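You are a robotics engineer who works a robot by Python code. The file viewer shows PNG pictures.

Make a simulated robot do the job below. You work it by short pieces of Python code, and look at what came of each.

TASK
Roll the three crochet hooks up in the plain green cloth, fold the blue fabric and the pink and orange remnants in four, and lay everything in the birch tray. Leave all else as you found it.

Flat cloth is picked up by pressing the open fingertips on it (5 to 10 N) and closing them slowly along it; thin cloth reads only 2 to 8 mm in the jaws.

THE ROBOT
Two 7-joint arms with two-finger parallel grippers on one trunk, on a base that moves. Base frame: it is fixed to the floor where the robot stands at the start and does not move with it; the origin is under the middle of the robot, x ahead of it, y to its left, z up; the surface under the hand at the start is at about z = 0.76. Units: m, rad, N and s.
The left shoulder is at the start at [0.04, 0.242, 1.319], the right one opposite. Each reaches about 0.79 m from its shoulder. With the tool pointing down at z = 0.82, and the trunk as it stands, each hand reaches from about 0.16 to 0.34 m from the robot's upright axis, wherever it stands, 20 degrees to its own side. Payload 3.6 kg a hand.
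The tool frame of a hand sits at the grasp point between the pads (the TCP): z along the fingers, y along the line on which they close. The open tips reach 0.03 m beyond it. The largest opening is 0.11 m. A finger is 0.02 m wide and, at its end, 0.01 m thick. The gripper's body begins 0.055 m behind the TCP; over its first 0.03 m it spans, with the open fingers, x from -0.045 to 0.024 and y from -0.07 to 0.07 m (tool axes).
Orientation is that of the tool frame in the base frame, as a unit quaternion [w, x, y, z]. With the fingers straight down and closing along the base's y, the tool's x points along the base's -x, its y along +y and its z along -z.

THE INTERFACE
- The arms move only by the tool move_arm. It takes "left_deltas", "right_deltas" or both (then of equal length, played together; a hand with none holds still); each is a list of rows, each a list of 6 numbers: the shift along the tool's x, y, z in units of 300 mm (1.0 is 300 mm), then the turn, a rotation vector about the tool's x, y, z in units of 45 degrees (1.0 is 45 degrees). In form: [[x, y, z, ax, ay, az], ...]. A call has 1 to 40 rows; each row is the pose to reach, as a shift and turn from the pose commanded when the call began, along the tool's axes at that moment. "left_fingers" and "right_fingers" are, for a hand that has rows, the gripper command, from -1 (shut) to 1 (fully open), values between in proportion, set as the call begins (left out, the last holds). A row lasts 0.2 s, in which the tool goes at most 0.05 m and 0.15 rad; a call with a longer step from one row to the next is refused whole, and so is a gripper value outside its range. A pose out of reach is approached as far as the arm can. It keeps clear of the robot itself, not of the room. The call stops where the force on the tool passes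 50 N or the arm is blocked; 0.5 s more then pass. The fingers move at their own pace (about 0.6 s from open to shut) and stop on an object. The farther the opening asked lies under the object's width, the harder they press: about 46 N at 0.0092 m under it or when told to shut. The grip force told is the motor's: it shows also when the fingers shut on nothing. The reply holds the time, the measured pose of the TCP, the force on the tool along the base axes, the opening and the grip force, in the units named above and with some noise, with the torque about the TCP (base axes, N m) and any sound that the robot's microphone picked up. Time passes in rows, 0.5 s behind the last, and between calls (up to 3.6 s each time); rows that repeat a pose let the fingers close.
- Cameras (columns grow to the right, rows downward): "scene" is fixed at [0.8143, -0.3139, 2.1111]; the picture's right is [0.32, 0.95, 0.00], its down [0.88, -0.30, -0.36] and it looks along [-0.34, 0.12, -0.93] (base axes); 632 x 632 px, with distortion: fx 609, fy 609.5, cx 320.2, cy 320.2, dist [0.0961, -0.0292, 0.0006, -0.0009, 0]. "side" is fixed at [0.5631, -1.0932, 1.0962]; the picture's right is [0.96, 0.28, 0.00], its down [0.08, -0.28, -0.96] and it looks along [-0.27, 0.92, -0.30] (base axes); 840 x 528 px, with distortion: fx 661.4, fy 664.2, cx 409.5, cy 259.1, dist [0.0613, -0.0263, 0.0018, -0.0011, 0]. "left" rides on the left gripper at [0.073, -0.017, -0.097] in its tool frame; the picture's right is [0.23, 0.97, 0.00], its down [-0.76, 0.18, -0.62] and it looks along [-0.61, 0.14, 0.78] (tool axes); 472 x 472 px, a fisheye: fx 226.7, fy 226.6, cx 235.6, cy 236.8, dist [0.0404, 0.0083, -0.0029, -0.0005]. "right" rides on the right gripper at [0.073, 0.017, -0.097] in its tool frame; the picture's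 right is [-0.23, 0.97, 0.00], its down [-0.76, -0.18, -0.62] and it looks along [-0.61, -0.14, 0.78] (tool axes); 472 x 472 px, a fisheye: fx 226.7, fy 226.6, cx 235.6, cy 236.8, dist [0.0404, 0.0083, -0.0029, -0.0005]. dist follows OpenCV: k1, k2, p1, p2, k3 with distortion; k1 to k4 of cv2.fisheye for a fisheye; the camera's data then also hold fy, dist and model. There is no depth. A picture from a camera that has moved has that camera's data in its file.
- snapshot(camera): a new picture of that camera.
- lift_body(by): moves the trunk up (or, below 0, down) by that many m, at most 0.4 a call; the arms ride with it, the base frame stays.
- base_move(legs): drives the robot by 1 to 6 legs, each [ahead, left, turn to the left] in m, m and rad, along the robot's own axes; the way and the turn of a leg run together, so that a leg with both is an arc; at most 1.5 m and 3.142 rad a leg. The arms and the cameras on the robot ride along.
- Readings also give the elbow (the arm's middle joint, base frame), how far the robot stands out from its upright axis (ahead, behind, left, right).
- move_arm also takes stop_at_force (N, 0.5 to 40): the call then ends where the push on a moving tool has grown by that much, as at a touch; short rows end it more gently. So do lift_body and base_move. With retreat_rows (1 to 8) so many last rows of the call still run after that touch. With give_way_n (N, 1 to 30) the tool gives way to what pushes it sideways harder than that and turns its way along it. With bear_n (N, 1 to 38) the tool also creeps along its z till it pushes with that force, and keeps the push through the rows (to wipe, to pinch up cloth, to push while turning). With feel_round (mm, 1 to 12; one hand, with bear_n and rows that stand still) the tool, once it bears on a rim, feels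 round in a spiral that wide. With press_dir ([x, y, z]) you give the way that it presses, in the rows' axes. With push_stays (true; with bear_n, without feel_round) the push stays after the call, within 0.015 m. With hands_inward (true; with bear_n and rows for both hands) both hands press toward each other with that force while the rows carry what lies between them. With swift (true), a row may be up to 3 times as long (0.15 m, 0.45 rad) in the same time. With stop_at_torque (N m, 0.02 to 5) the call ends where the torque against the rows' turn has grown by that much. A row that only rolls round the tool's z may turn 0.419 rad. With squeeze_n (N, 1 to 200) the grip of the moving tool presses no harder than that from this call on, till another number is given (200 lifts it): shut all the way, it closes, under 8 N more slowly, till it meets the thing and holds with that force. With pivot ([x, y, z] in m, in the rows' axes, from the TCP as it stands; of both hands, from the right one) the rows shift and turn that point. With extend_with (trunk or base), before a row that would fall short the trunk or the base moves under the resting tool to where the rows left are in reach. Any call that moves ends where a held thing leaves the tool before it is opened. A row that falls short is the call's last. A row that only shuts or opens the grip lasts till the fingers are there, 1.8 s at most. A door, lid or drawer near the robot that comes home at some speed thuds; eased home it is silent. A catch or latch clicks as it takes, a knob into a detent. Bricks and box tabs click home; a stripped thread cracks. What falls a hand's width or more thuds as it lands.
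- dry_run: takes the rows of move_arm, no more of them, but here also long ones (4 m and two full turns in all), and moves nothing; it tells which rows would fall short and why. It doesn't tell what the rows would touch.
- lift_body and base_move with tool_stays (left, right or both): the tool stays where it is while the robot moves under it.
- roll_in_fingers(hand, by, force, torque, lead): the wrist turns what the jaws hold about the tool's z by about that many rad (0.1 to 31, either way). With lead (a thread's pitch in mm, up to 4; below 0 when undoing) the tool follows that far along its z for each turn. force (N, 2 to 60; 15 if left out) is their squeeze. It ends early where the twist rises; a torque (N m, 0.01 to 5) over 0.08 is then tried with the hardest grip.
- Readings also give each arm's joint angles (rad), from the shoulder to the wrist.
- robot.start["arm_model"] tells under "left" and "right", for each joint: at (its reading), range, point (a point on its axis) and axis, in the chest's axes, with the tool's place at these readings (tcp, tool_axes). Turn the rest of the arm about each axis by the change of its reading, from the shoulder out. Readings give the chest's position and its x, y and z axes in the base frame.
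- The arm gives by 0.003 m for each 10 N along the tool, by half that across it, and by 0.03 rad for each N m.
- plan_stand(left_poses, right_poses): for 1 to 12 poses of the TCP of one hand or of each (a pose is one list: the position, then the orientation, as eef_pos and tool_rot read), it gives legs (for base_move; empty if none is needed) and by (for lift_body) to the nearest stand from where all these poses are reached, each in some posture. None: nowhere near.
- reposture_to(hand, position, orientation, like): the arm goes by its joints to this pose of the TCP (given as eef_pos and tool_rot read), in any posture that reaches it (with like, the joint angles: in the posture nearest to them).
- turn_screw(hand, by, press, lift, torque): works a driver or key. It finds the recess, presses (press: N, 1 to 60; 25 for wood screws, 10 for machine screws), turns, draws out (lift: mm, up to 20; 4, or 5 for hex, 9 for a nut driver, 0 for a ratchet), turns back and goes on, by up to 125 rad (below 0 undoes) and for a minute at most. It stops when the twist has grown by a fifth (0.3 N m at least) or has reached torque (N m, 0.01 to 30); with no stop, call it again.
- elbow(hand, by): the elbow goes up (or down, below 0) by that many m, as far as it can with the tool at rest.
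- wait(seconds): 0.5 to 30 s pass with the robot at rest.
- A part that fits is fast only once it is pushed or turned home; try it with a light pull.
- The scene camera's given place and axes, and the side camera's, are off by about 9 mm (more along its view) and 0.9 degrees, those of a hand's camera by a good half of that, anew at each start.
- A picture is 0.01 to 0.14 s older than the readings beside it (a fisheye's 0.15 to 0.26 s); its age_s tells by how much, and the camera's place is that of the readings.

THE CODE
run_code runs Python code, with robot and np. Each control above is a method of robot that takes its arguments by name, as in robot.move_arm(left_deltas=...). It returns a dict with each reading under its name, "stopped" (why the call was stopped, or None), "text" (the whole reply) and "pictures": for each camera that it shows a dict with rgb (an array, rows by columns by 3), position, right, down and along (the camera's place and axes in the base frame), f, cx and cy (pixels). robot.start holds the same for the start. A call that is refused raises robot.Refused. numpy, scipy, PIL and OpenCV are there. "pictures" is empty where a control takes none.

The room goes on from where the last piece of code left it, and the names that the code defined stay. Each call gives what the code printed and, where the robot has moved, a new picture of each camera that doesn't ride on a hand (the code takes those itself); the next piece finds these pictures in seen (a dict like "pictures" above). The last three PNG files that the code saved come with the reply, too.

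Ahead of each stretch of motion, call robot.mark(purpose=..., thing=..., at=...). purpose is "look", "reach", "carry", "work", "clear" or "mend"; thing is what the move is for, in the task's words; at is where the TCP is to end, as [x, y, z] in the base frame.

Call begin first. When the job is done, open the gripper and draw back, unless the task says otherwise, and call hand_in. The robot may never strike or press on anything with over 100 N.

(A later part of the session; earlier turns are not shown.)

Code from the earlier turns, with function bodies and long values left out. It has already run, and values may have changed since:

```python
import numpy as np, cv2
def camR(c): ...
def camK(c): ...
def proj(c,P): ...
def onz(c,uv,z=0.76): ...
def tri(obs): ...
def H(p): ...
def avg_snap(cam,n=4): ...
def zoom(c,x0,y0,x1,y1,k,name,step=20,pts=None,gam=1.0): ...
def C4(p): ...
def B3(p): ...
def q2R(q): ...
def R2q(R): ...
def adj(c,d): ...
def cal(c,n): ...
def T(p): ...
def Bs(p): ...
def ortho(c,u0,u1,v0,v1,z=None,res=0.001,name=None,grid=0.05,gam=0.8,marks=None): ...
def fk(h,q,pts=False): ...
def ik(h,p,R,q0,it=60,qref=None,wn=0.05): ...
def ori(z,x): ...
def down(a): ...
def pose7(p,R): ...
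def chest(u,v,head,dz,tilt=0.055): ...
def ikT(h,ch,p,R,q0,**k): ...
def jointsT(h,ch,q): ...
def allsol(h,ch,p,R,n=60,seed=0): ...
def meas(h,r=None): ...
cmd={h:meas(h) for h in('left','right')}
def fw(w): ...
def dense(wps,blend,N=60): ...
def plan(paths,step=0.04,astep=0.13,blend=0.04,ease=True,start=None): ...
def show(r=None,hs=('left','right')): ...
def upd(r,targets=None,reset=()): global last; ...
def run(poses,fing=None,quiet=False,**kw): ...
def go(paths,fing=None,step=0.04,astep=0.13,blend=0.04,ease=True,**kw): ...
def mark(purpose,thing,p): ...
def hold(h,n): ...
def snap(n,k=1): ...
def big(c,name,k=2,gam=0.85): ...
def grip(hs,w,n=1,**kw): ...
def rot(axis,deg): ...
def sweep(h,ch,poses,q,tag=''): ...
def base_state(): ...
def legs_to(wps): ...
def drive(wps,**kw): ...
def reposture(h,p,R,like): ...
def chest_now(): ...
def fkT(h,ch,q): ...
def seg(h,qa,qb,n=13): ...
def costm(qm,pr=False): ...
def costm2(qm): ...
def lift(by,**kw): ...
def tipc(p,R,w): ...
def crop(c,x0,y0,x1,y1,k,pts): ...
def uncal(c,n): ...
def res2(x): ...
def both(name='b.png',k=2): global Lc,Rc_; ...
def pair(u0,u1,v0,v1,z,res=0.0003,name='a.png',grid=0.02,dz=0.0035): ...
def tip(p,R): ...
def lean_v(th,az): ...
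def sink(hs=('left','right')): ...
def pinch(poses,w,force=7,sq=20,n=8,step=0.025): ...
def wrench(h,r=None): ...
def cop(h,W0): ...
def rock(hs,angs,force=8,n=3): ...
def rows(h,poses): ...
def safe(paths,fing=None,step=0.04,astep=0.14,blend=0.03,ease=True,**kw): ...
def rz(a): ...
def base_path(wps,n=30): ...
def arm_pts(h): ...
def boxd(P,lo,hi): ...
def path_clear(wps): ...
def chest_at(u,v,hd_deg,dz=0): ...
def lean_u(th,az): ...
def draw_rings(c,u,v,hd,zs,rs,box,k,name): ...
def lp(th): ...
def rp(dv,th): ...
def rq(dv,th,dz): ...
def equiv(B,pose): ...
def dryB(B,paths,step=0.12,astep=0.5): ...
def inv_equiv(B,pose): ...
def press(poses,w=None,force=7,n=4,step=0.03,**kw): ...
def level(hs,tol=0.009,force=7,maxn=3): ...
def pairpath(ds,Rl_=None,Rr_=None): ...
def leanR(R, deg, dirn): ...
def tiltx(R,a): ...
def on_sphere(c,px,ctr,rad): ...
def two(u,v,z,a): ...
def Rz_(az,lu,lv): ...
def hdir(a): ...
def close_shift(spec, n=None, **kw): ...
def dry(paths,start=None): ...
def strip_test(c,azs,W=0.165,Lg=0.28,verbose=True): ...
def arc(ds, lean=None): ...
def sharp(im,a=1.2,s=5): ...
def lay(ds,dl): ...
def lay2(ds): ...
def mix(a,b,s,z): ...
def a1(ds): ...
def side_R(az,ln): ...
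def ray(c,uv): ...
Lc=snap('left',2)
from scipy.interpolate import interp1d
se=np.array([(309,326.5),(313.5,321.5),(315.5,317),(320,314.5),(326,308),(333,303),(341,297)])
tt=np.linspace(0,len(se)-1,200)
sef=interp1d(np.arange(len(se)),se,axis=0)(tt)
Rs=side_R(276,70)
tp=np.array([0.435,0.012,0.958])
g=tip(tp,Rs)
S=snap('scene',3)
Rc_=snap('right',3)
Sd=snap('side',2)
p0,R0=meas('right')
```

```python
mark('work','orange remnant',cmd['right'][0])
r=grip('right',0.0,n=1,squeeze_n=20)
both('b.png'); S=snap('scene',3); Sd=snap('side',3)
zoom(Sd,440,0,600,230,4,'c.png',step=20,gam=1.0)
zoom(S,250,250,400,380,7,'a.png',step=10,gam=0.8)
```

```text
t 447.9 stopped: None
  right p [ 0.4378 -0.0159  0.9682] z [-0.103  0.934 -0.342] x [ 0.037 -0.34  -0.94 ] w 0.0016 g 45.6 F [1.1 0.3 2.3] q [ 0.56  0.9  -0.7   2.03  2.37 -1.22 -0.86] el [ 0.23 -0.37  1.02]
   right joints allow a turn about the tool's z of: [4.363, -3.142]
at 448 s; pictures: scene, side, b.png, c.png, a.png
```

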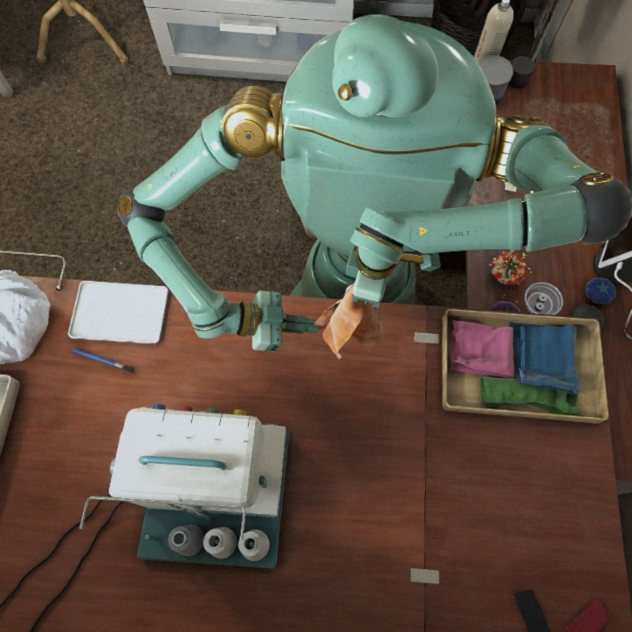

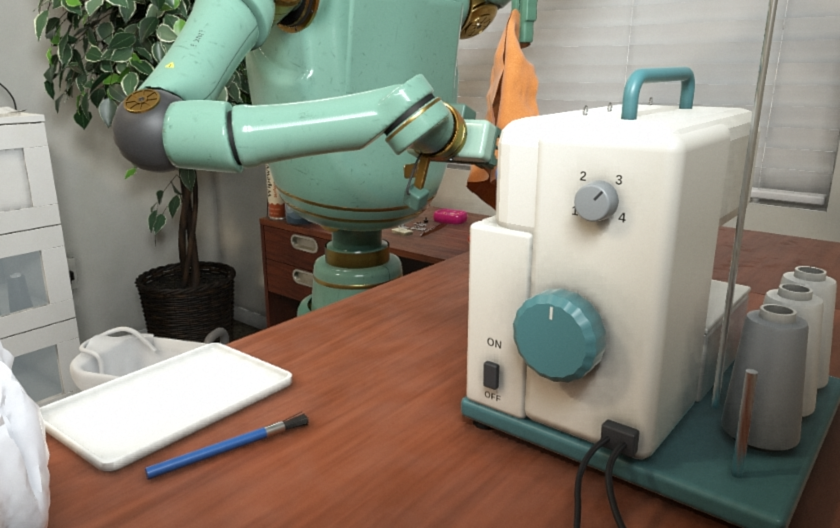

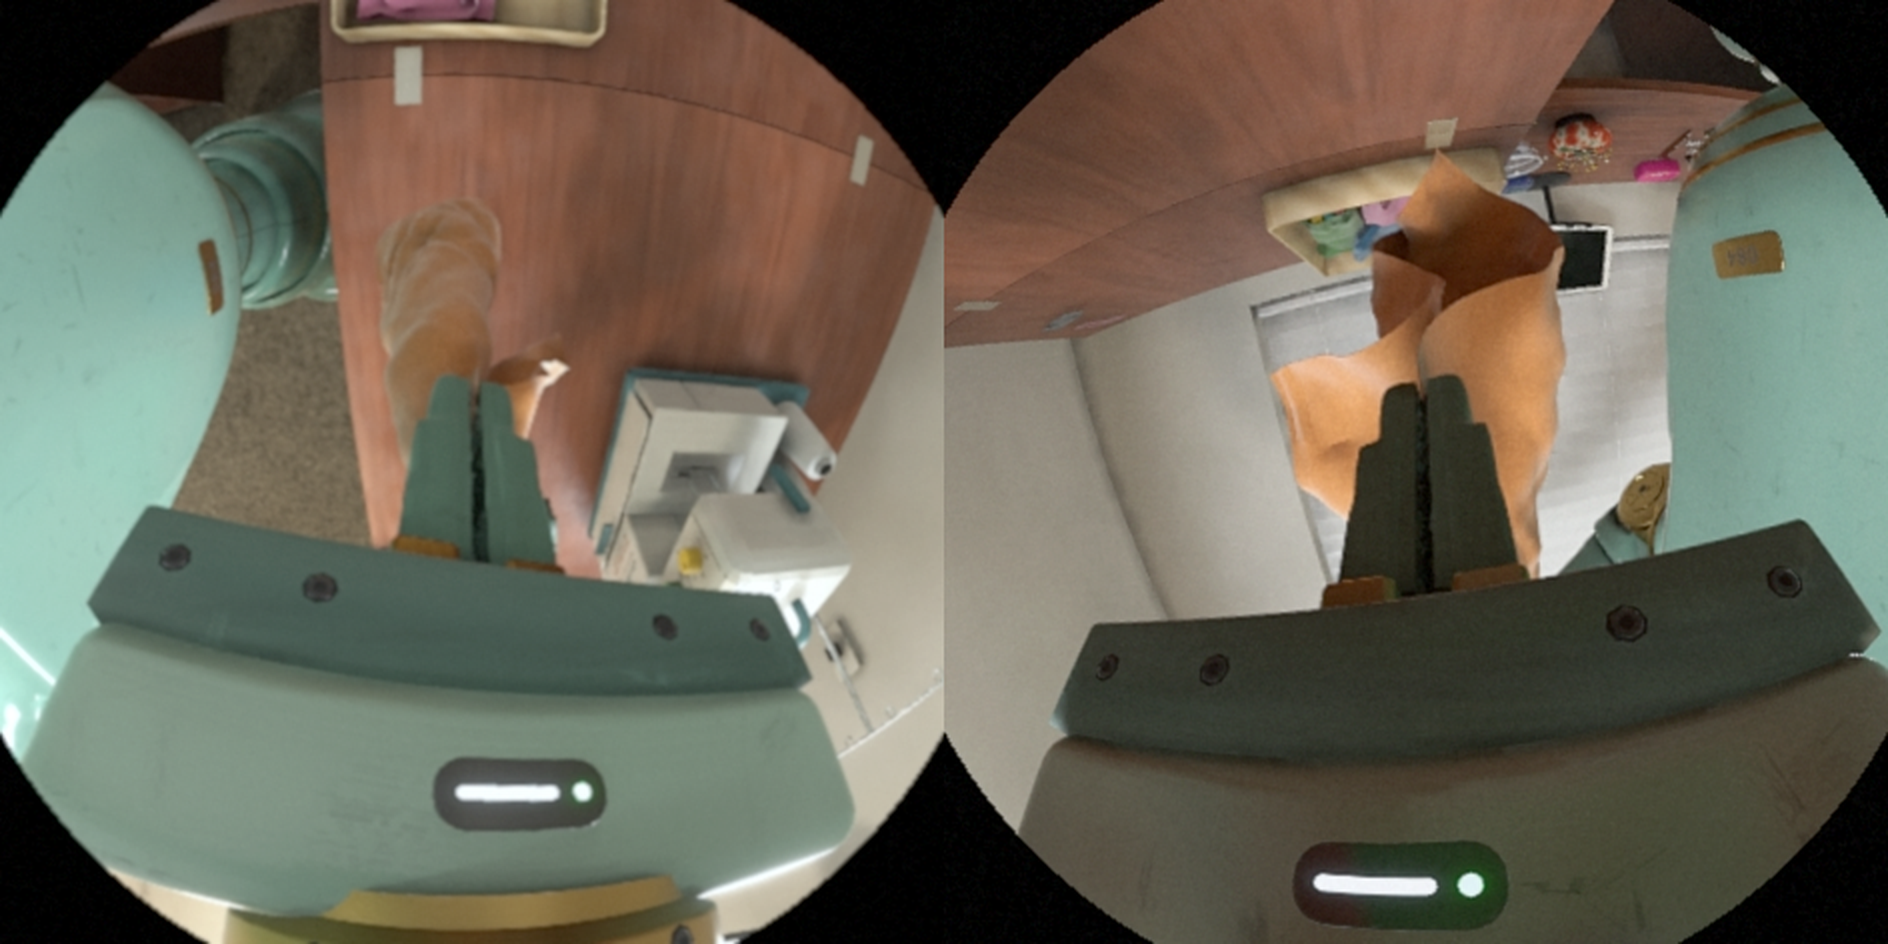

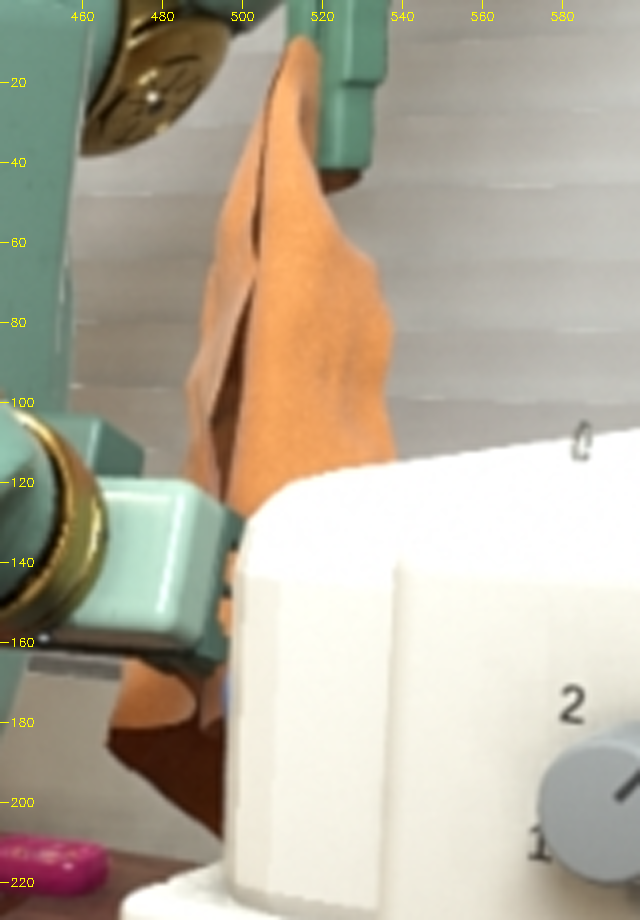

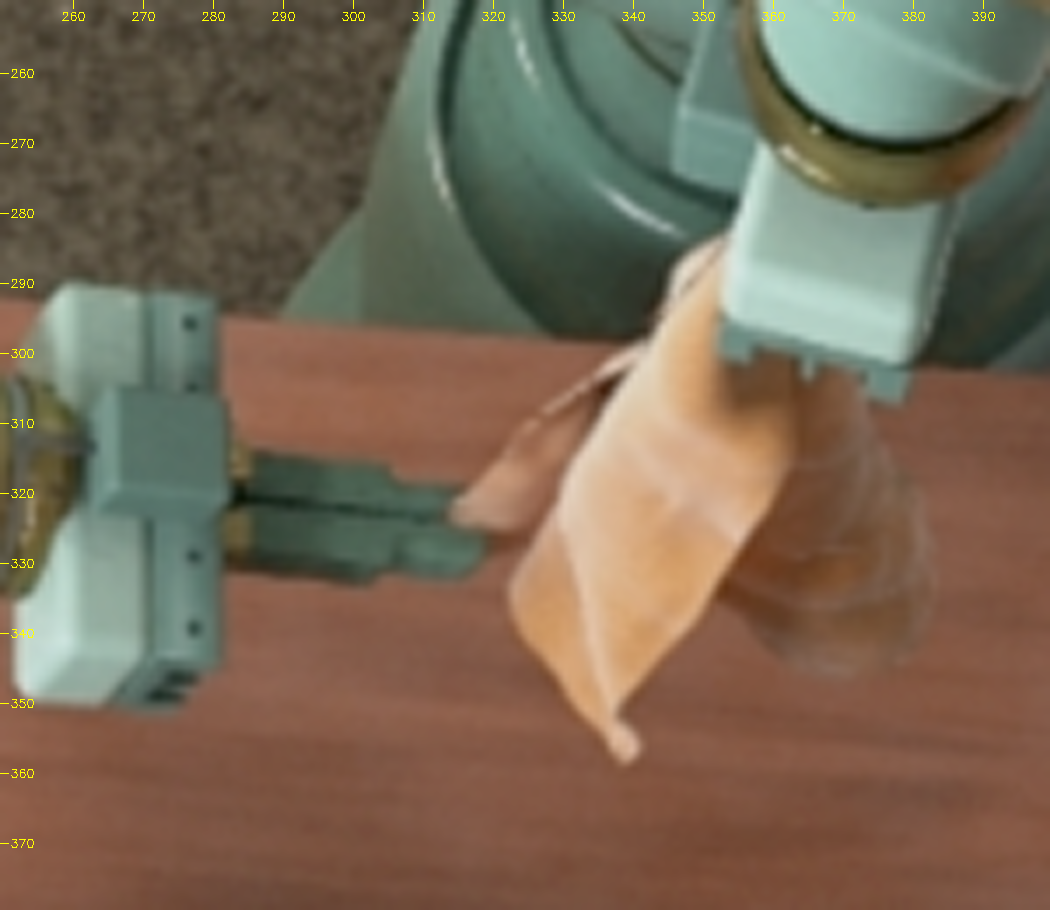

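```python
Rr=down(258); Rl=down(78)
e78=np.array([np.cos(np.radians(78)),np.sin(np.radians(78)),0]); nn=np.array([e78[1],-e78[0],0])
pr=np.array([0.385,-0.025,1.10]); pl=pr+0.21*e78+[0.005,0,0.002]
paths={'right':[tip([0.412,-0.015,1.02],side_R(267,35)),(pr,Rr)],'left':[(np.array([0.432,0.145,1.13]),Rl),(pl,Rl)]}
mark('work','orange remnant',pr)
r=safe(paths,step=0.03,astep=0.12)
both('b.png'); S=snap('scene',3); Sd=snap('side',3)
zoom(Sd,380,0,600,300,3,'c.png',step=20,gam=1.0)
zoom(S,250,220,430,380,6,'a.png',step=10,gam=0.8)
```

```text
t 451.1 stopped: None
  right p [ 0.385  -0.0251  1.1006] z [ 0.002 -0.001 -1.   ] x [-0.206 -0.979  0.001] w 0.0016 g 18.6 F [0.4 0.6 0.2] q [ 1.91  0.65 -1.4   2.34  2.58 -2.05  0.99] el [ 0.38 -0.31  1.25]
  left p [0.4332 0.1807 1.1017] z [ 0.001  0.002 -1.   ] x [0.21  0.978 0.002] w 0.0016 g 18.7 F [ 0.1 -0.3  0.4] q [ 2.36  0.48 -1.91  2.15  2.5  -1.52  0.2 ] el [0.4  0.46 1.36]
   left joints allow a turn about the tool's z of: [4.014, -3.491] | right joints allow a turn about the tool's z of: [3.142, -4.363]
at 453 s; pictures: scene, side, b.png, c.png, a.png
```

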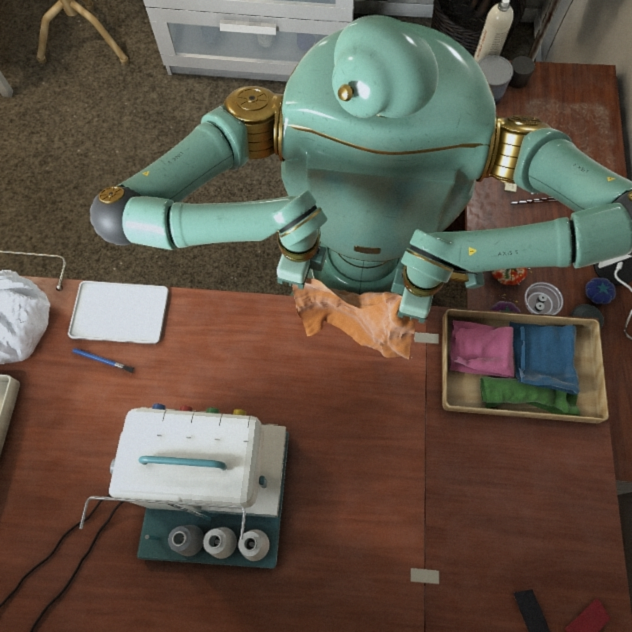

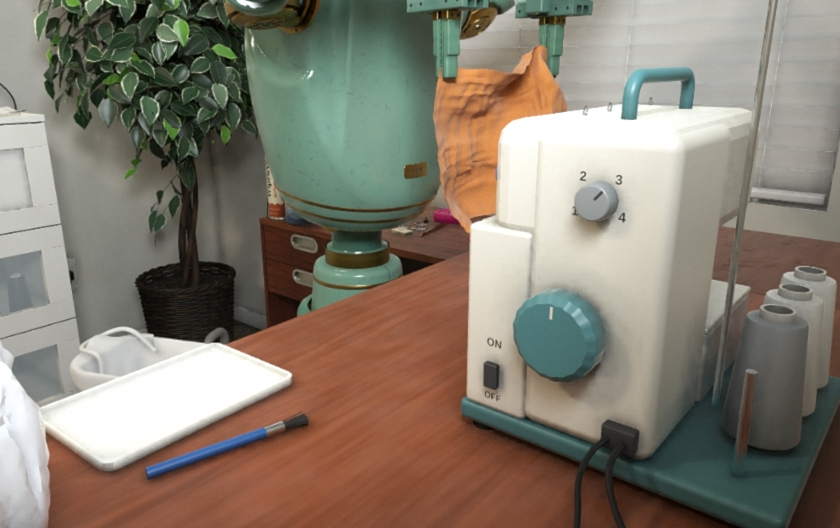

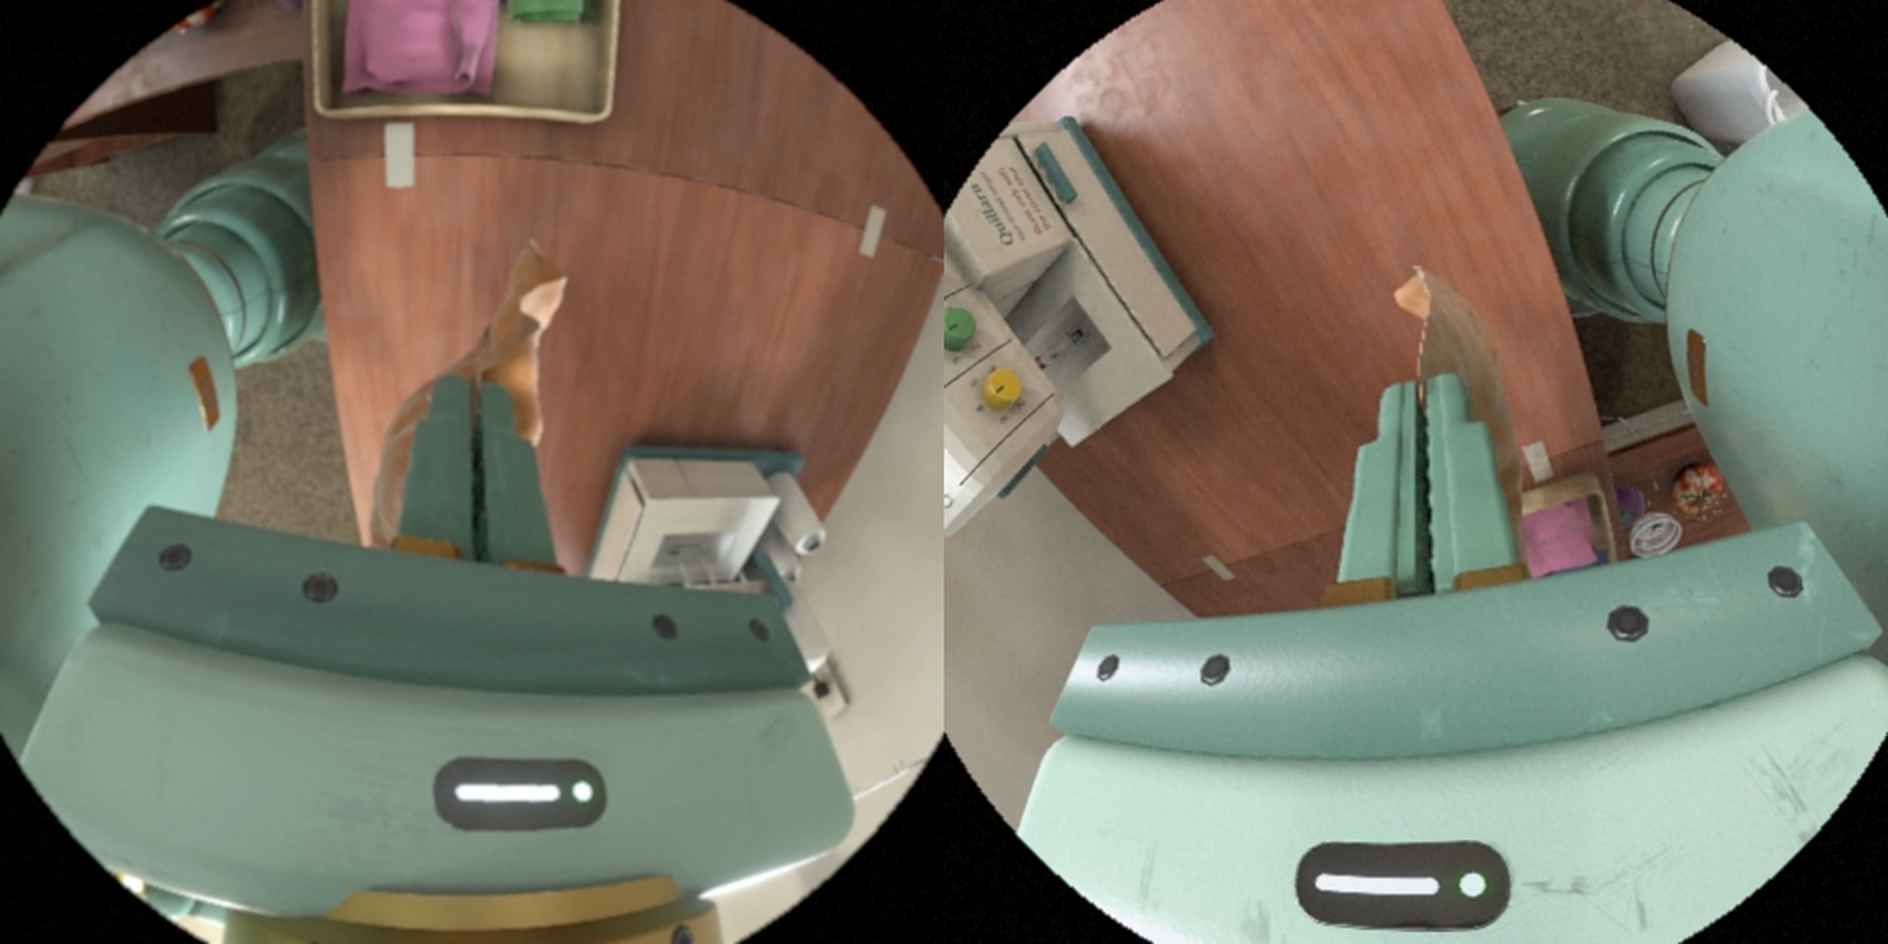

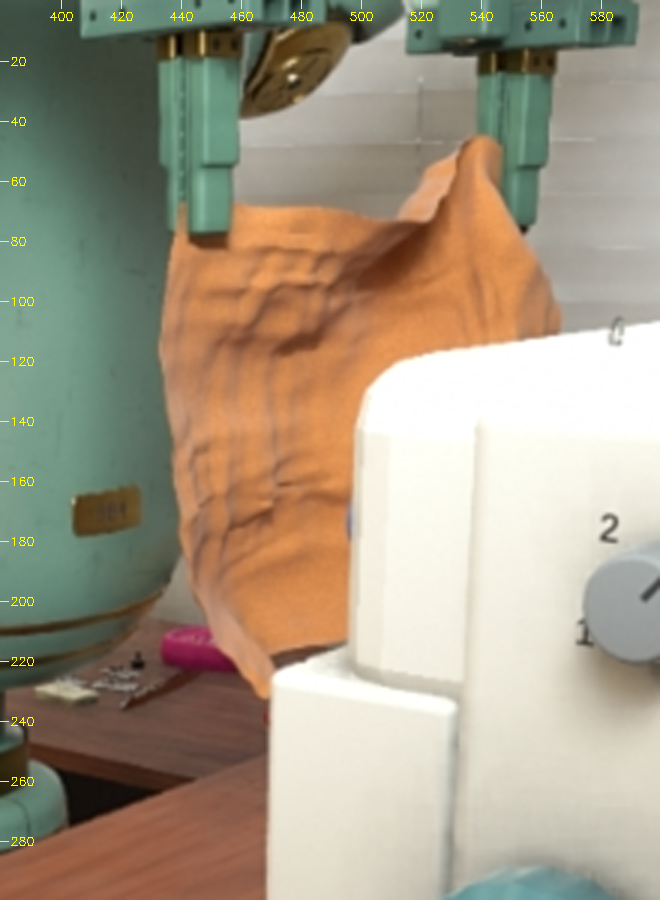

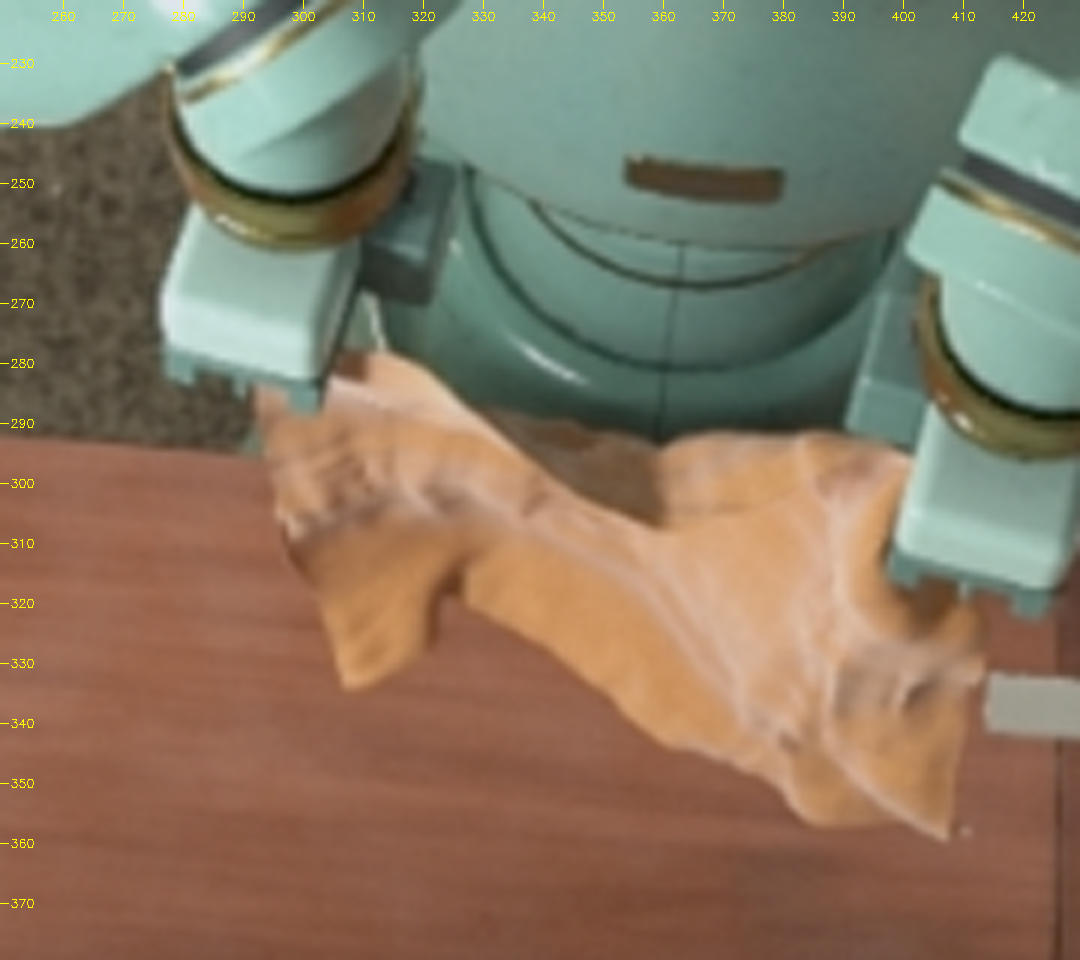

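```python
pl=pr+0.222*e78+[0.005,0,0.008]
paths={'left':[(pl,down(168))]}
print(dry(paths)[:300])
mark('work','orange remnant',pl)
r=safe(paths,step=0.03,astep=0.14)
both('b.png'); S=snap('scene',3); Sd=snap('side',3)
zoom(Sd,400,0,620,260,4,'c.png',step=20,gam=1.0)
zoom(S,270,230,450,380,6,'a.png',step=10,gam=0.8)
```

```text
every row is in reach
t 455.7 stopped: None
  left p [0.4367 0.1925 1.1083] z [-0.004 -0.004 -1.   ] x [-0.979  0.203  0.003] w 0.0018 g 19.1 F [-0.1 -0.8  0.3] q [ 2.54  0.46 -2.09  2.15  2.56 -1.36  1.59] el [0.37 0.46 1.4 ]
   left joints allow a turn about the tool's z of: [5.585, -1.92]
at 457 s; pictures: scene, side, b.png, c.png, a.png
```

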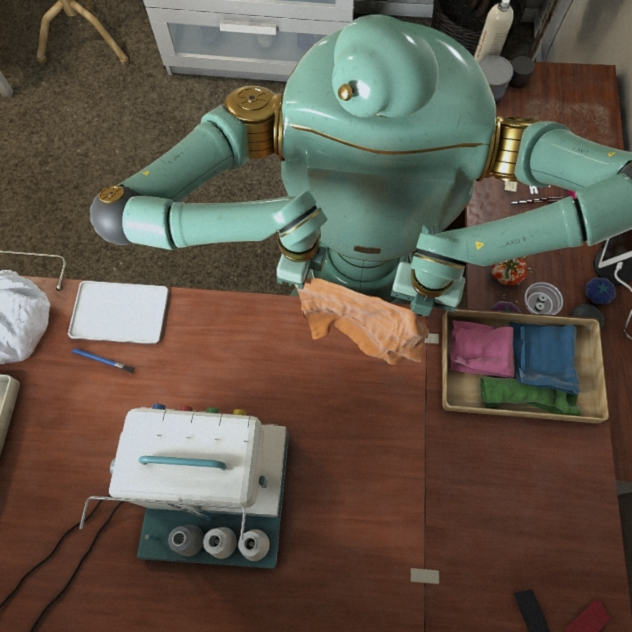

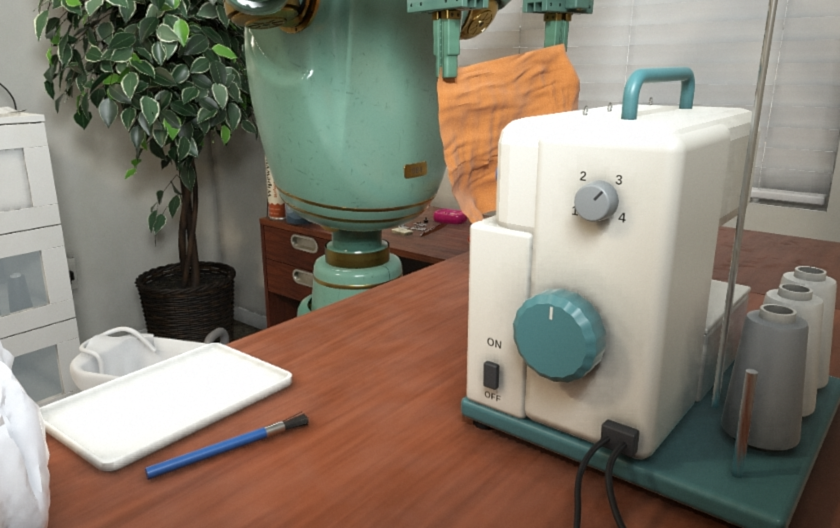

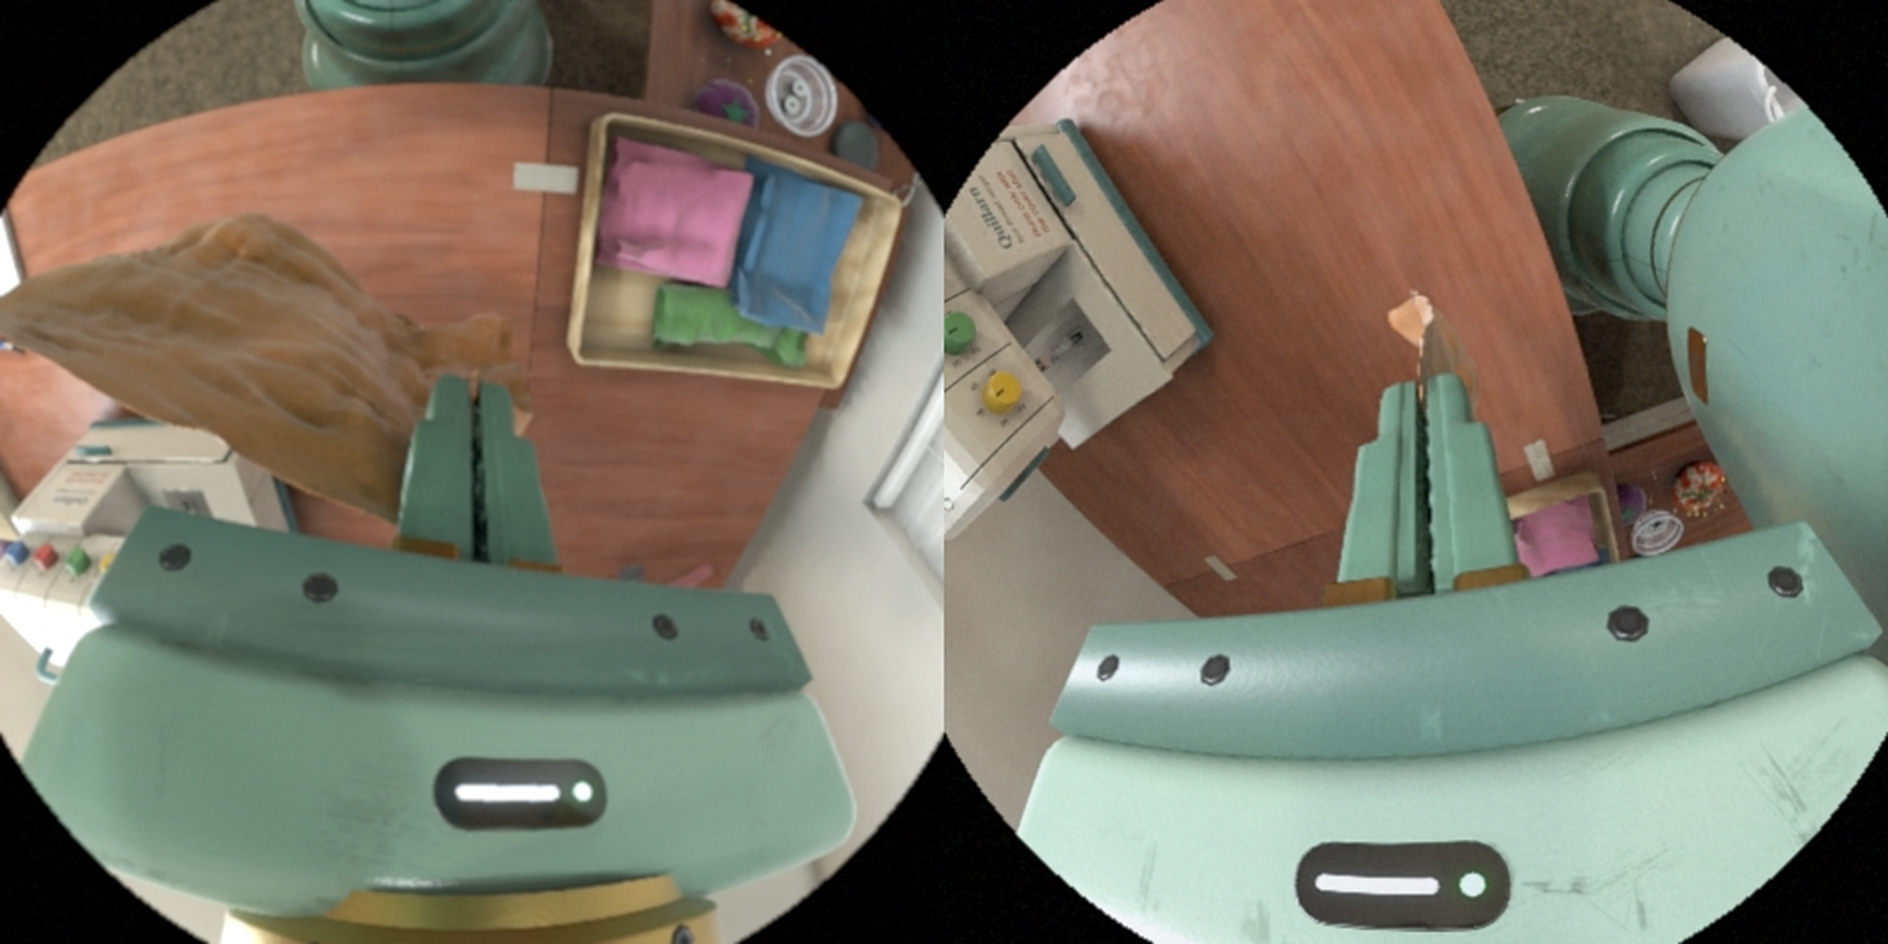

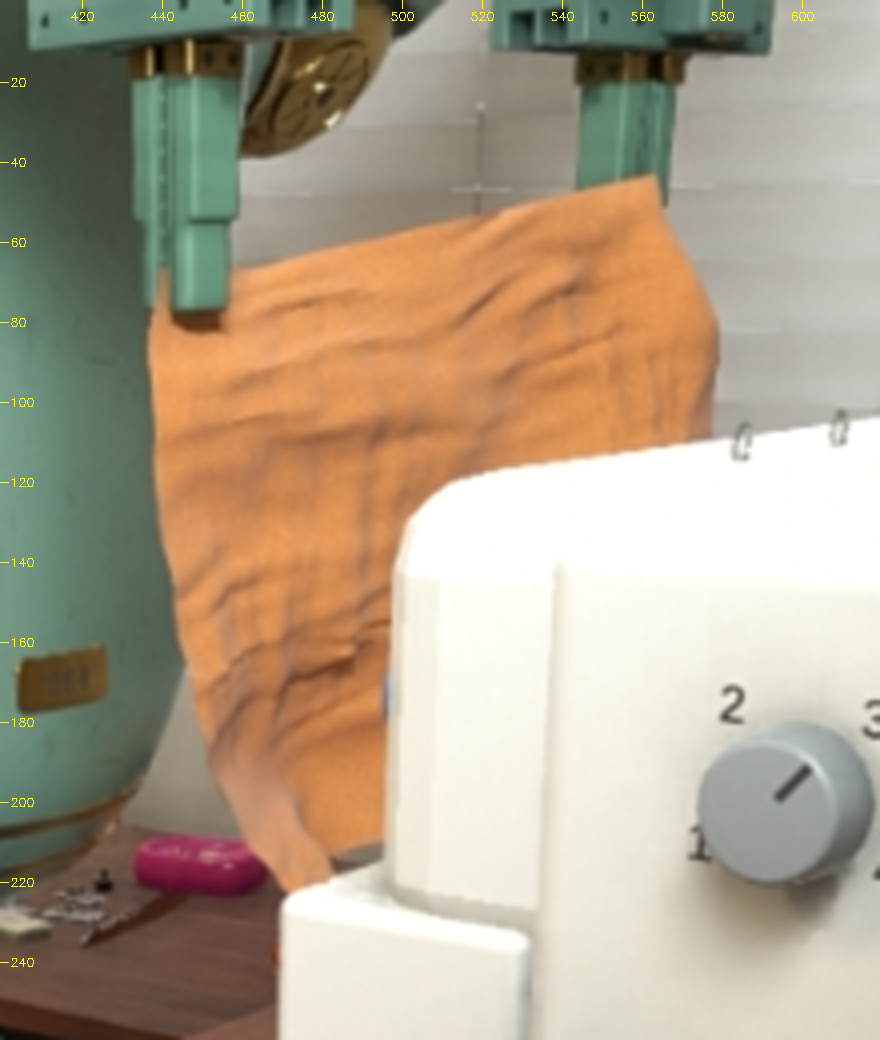

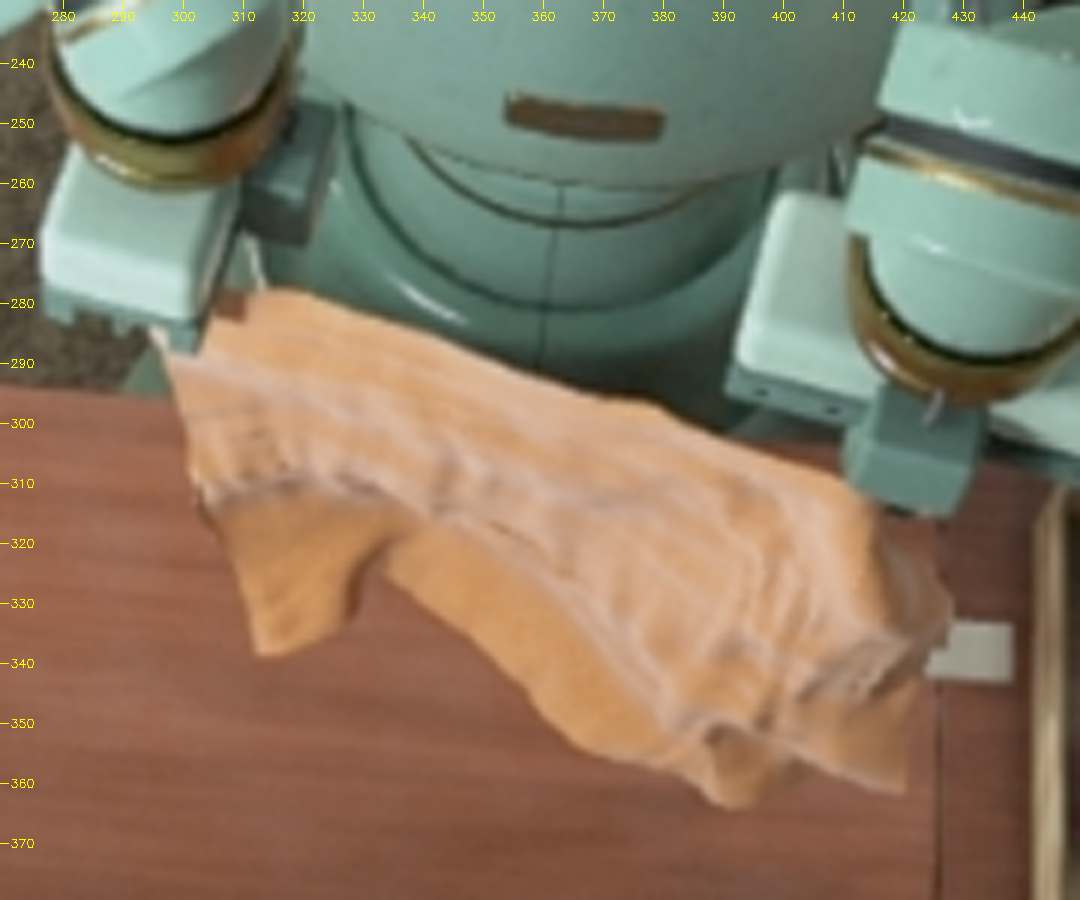

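```python
zoom(Lc,90,90,300,240,5,'a.png',step=10,gam=0.8)
zoom(Rc_,200,130,290,220,8,'b.png',step=10,gam=0.9)
def epi(c1,px,c2,zs):
    return [(z,np.round(T(onz(c1,px,z)[0])[:2],3),proj(c2,onz(c1,px,z))[0].round(0)) for z in zs]
for px in [(312,338),(393,364),(420,361),(428,333),(363,353),(333,324)]:
    print(px,epi(S,px,Lc,[0.82,0.86,0.90,0.95,1.0]))
print(epi(S,(312,338),Rc_,[0.82,0.86,0.90,0.95,1.0]))
```

```text
(312, 338) [(0.82, array([ 0.413, -0.006]), array([119., 119.])), (0.86, array([ 0.427, -0.005]), array([111., 132.])), (0.9, array([ 0.441, -0.004]), array([101., 147.])), (0.95, array([ 0.459, -0.003]), array([ 87., 171.])), (1.0, array([ 0.476, -0.002]), array([ 72., 201.]))]
(393, 364) [(0.82, array([0.46 , 0.178]), array([225., 140.])), (0.86, array([0.473, 0.173]), array([221., 154.])), (0.9, array([0.486, 0.168]), array([216., 170.])), (0.95, array([0.501, 0.162]), array([209., 196.])), (1.0, array([0.517, 0.157]), array([201., 229.]))]
(420, 361) [(0.82, array([0.449, 0.238]), array([260., 134.])), (0.86, array([0.462, 0.231]), array([258., 148.])), (0.9, array([0.475, 0.224]), array([256., 164.])), (0.95, array([0.491, 0.216]), array([252., 189.])), (1.0, array([0.507, 0.208]), array([246., 222.]))]
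(428, 333) [(0.82, array([0.381, 0.255]), array([274.,  95.])), (0.86, array([0.396, 0.248]), array([272., 106.])), (0.9, array([0.411, 0.241]), array([271., 120.])), (0.95, array([0.43 , 0.232]), array([268., 143.])), (1.0, array([0.449, 0.223]), array([265., 174.]))]
(363, 353) [(0.82, array([0.44, 0.11]), array([185., 128.])), (0.86, array([0.453, 0.108]), array([179., 142.])), (0.9, array([0.466, 0.105]), array([172., 158.])), (0.95, array([0.483, 0.102]), array([162., 183.])), (1.0, array([0.499, 0.098]), array([150., 216.]))]
(333, 324) [(0.82, array([0.376, 0.039]), array([141.,  94.])), (0.86, array([0.391, 0.038]), array([132., 106.])), (0.9, array([0.406, 0.038]), array([122., 121.])), (0.95, array([0.425, 0.037]), array([107., 144.])), (1.0, array([0.444, 0.037]), array([ 90., 174.]))]
[(0.82, array([ 0.413, -0.006]), array([229., 142.])), (0.86, array([ 0.427, -0.005]), array([220., 154.])), (0.9, array([ 0.441, -0.004]), array([209., 168.])), (0.95, array([ 0.459, -0.003]), array([192., 190.])), (1.0, array([ 0.476, -0.002]), array([171., 220.]))]
at 457 s; pictures: a.png, b.png
```

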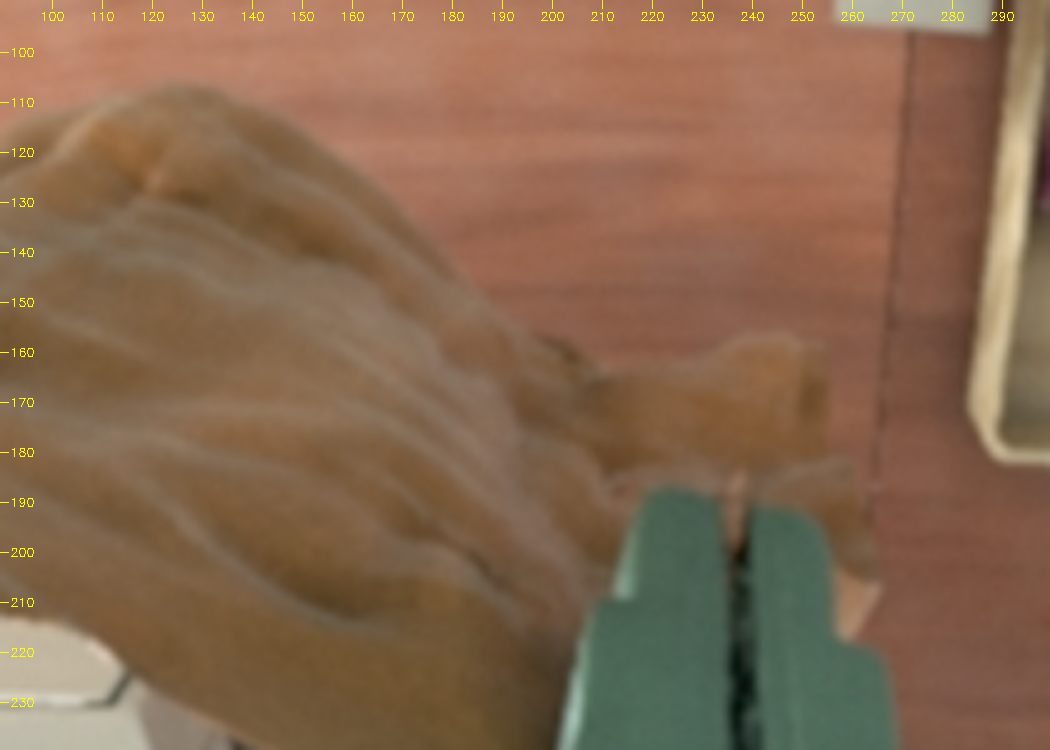

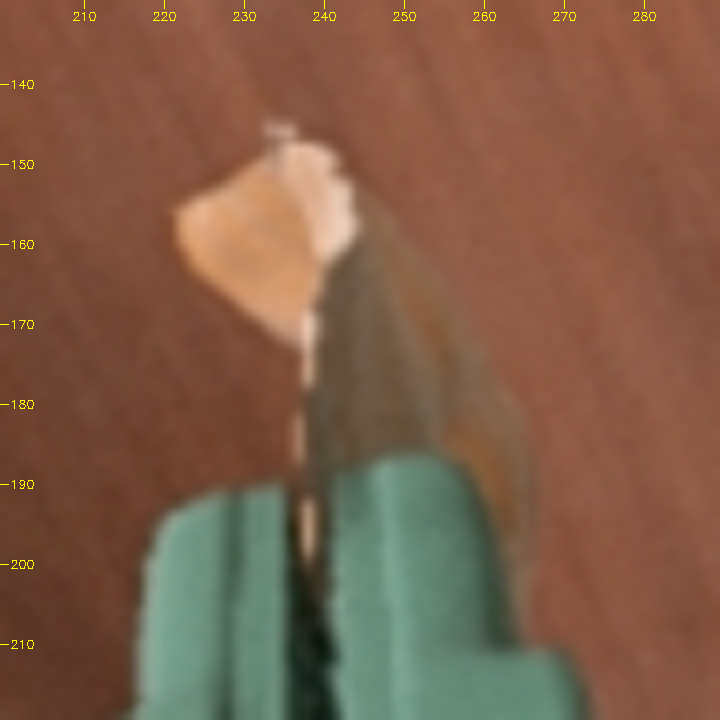

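```python
A=82; eA=np.array([np.cos(np.radians(A)),np.sin(np.radians(A)),0]); nn=np.array([eA[1],-eA[0],0])
Rr=down(A+180); Rl=down(A)
pr=np.array([0.325,-0.015,0.0]); pl=pr+0.232*eA+[0.006,0,-0.008]
ds=[(0.135,0.295,0.135,0.295,120),(0.19,0.245,0.19,0.245,A),(0.175,0.205,0.175,0.205,A),(0.12,0.17,0.12,0.17,A),(0.06,0.13,0.06,0.13,A),(0.0,0.09,0.0,0.09,A)]
paths=lay2(ds)
ps=plan(paths,0.03,0.14,0.03)
print(len(ps['left']), robot.dry_run(**{h+'_deltas':rows(h,v) for h,v in ps.items()})['text'])
for (a,Ra),(b,Rb) in zip(ps['left'],ps['right']): print(a.round(3),b.round(3),round(np.linalg.norm(a-b),3), round(np.degrees(np.arctan2(Ra[1,0],Ra[0,0]))))
```

```text
21 every row is in reach
[0.442 0.193 1.105] [ 0.391 -0.026  1.099] 0.224 164
[0.451 0.193 1.1  ] [ 0.403 -0.027  1.096] 0.226 156
[0.461 0.194 1.095] [ 0.415 -0.029  1.094] 0.227 149
[0.471 0.194 1.091] [ 0.427 -0.03   1.092] 0.229 141
[0.48  0.195 1.085] [ 0.438 -0.031  1.089] 0.23 133
[0.489 0.195 1.08 ] [ 0.449 -0.033  1.085] 0.231 126
[0.499 0.195 1.073] [ 0.46  -0.034  1.08 ] 0.232 118
[0.511 0.194 1.064] [ 0.472 -0.036  1.072] 0.233 110
[0.522 0.192 1.054] [ 0.483 -0.037  1.062] 0.233 103
[0.532 0.191 1.044] [ 0.494 -0.039  1.052] 0.233 95
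[0.541 0.19  1.034] [ 0.502 -0.04   1.042] 0.233 87
[0.546 0.189 1.019] [ 0.508 -0.041  1.027] 0.233 82
[0.536 0.19  0.993] [ 0.498 -0.039  1.001] 0.233 82
[0.516 0.193 0.974] [ 0.477 -0.036  0.982] 0.233 82
[0.492 0.197 0.958] [ 0.453 -0.033  0.966] 0.233 82
[0.468 0.2   0.943] [ 0.43  -0.03   0.951] 0.233 82
[0.445 0.203 0.927] [ 0.406 -0.026  0.935] 0.233 82
[0.421 0.207 0.911] [ 0.383 -0.023  0.919] 0.233 82
[0.397 0.21  0.895] [ 0.359 -0.02   0.903] 0.233 82
[0.374 0.213 0.879] [ 0.336 -0.016  0.887] 0.233 82
[0.363 0.215 0.872] [ 0.325 -0.015  0.88 ] 0.233 82
at 457 s; pictures: scene, side
```

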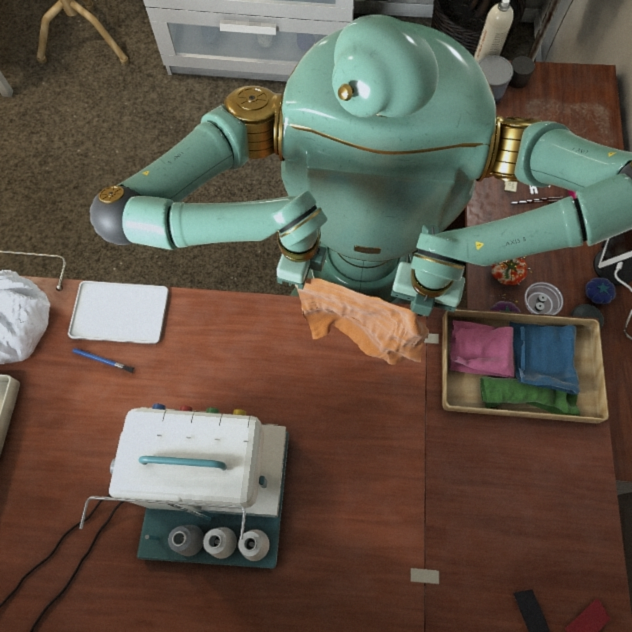

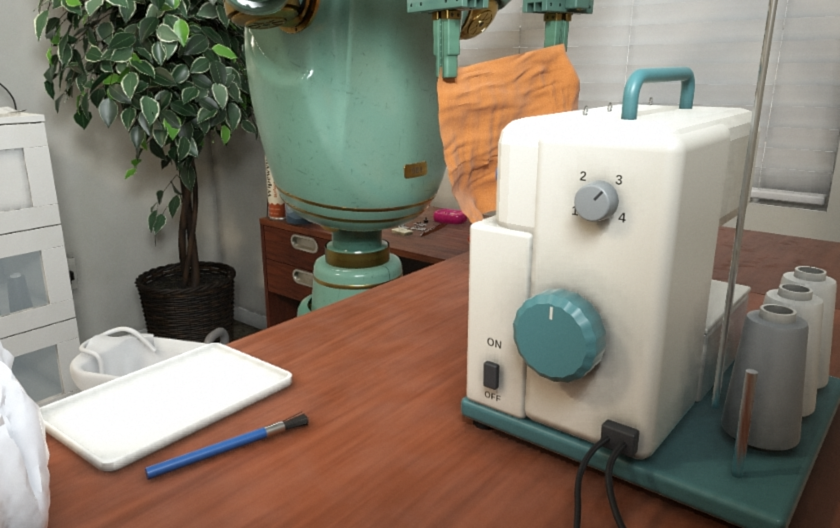

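```python
mark('work','orange remnant',ps['right'][-1][0])
r=run(ps)
both('b.png'); S=snap('scene',3); Sd=snap('side',3)
ortho(S,0.28,0.64,-0.12,0.32,0.762,0.0005,'a.png',0.02)
zoom(Sd,340,160,560,360,4,'c.png',step=20,gam=1.0)
```

```text
t 461.2 stopped: None
  left p [0.3631 0.2153 0.8722] z [ 0.002 -0.001 -1.   ] x [ 0.138  0.99  -0.001] w 0.0016 g 18.7 F [ 0.  -0.3  0.4] q [ 1.64  0.54 -2.07  2.37  1.56 -1.48  0.69] el [0.44 0.47 1.17]
  right p [ 0.3241 -0.0153  0.8796] z [-0.001 -0.002 -1.   ] x [-0.138 -0.99   0.002] w 0.0016 g 18.9 F [0.3 0.7 0.3] q [ 1.17  0.62 -1.63  2.45  1.7  -2.06  1.03] el [ 0.36 -0.3   1.06]
   left joints allow a turn about the tool's z of: [3.665, -2.269] | right joints allow a turn about the tool's z of: [1.396, -4.189]
at 461 s; pictures: scene, side, b.png, a.png, c.png
```

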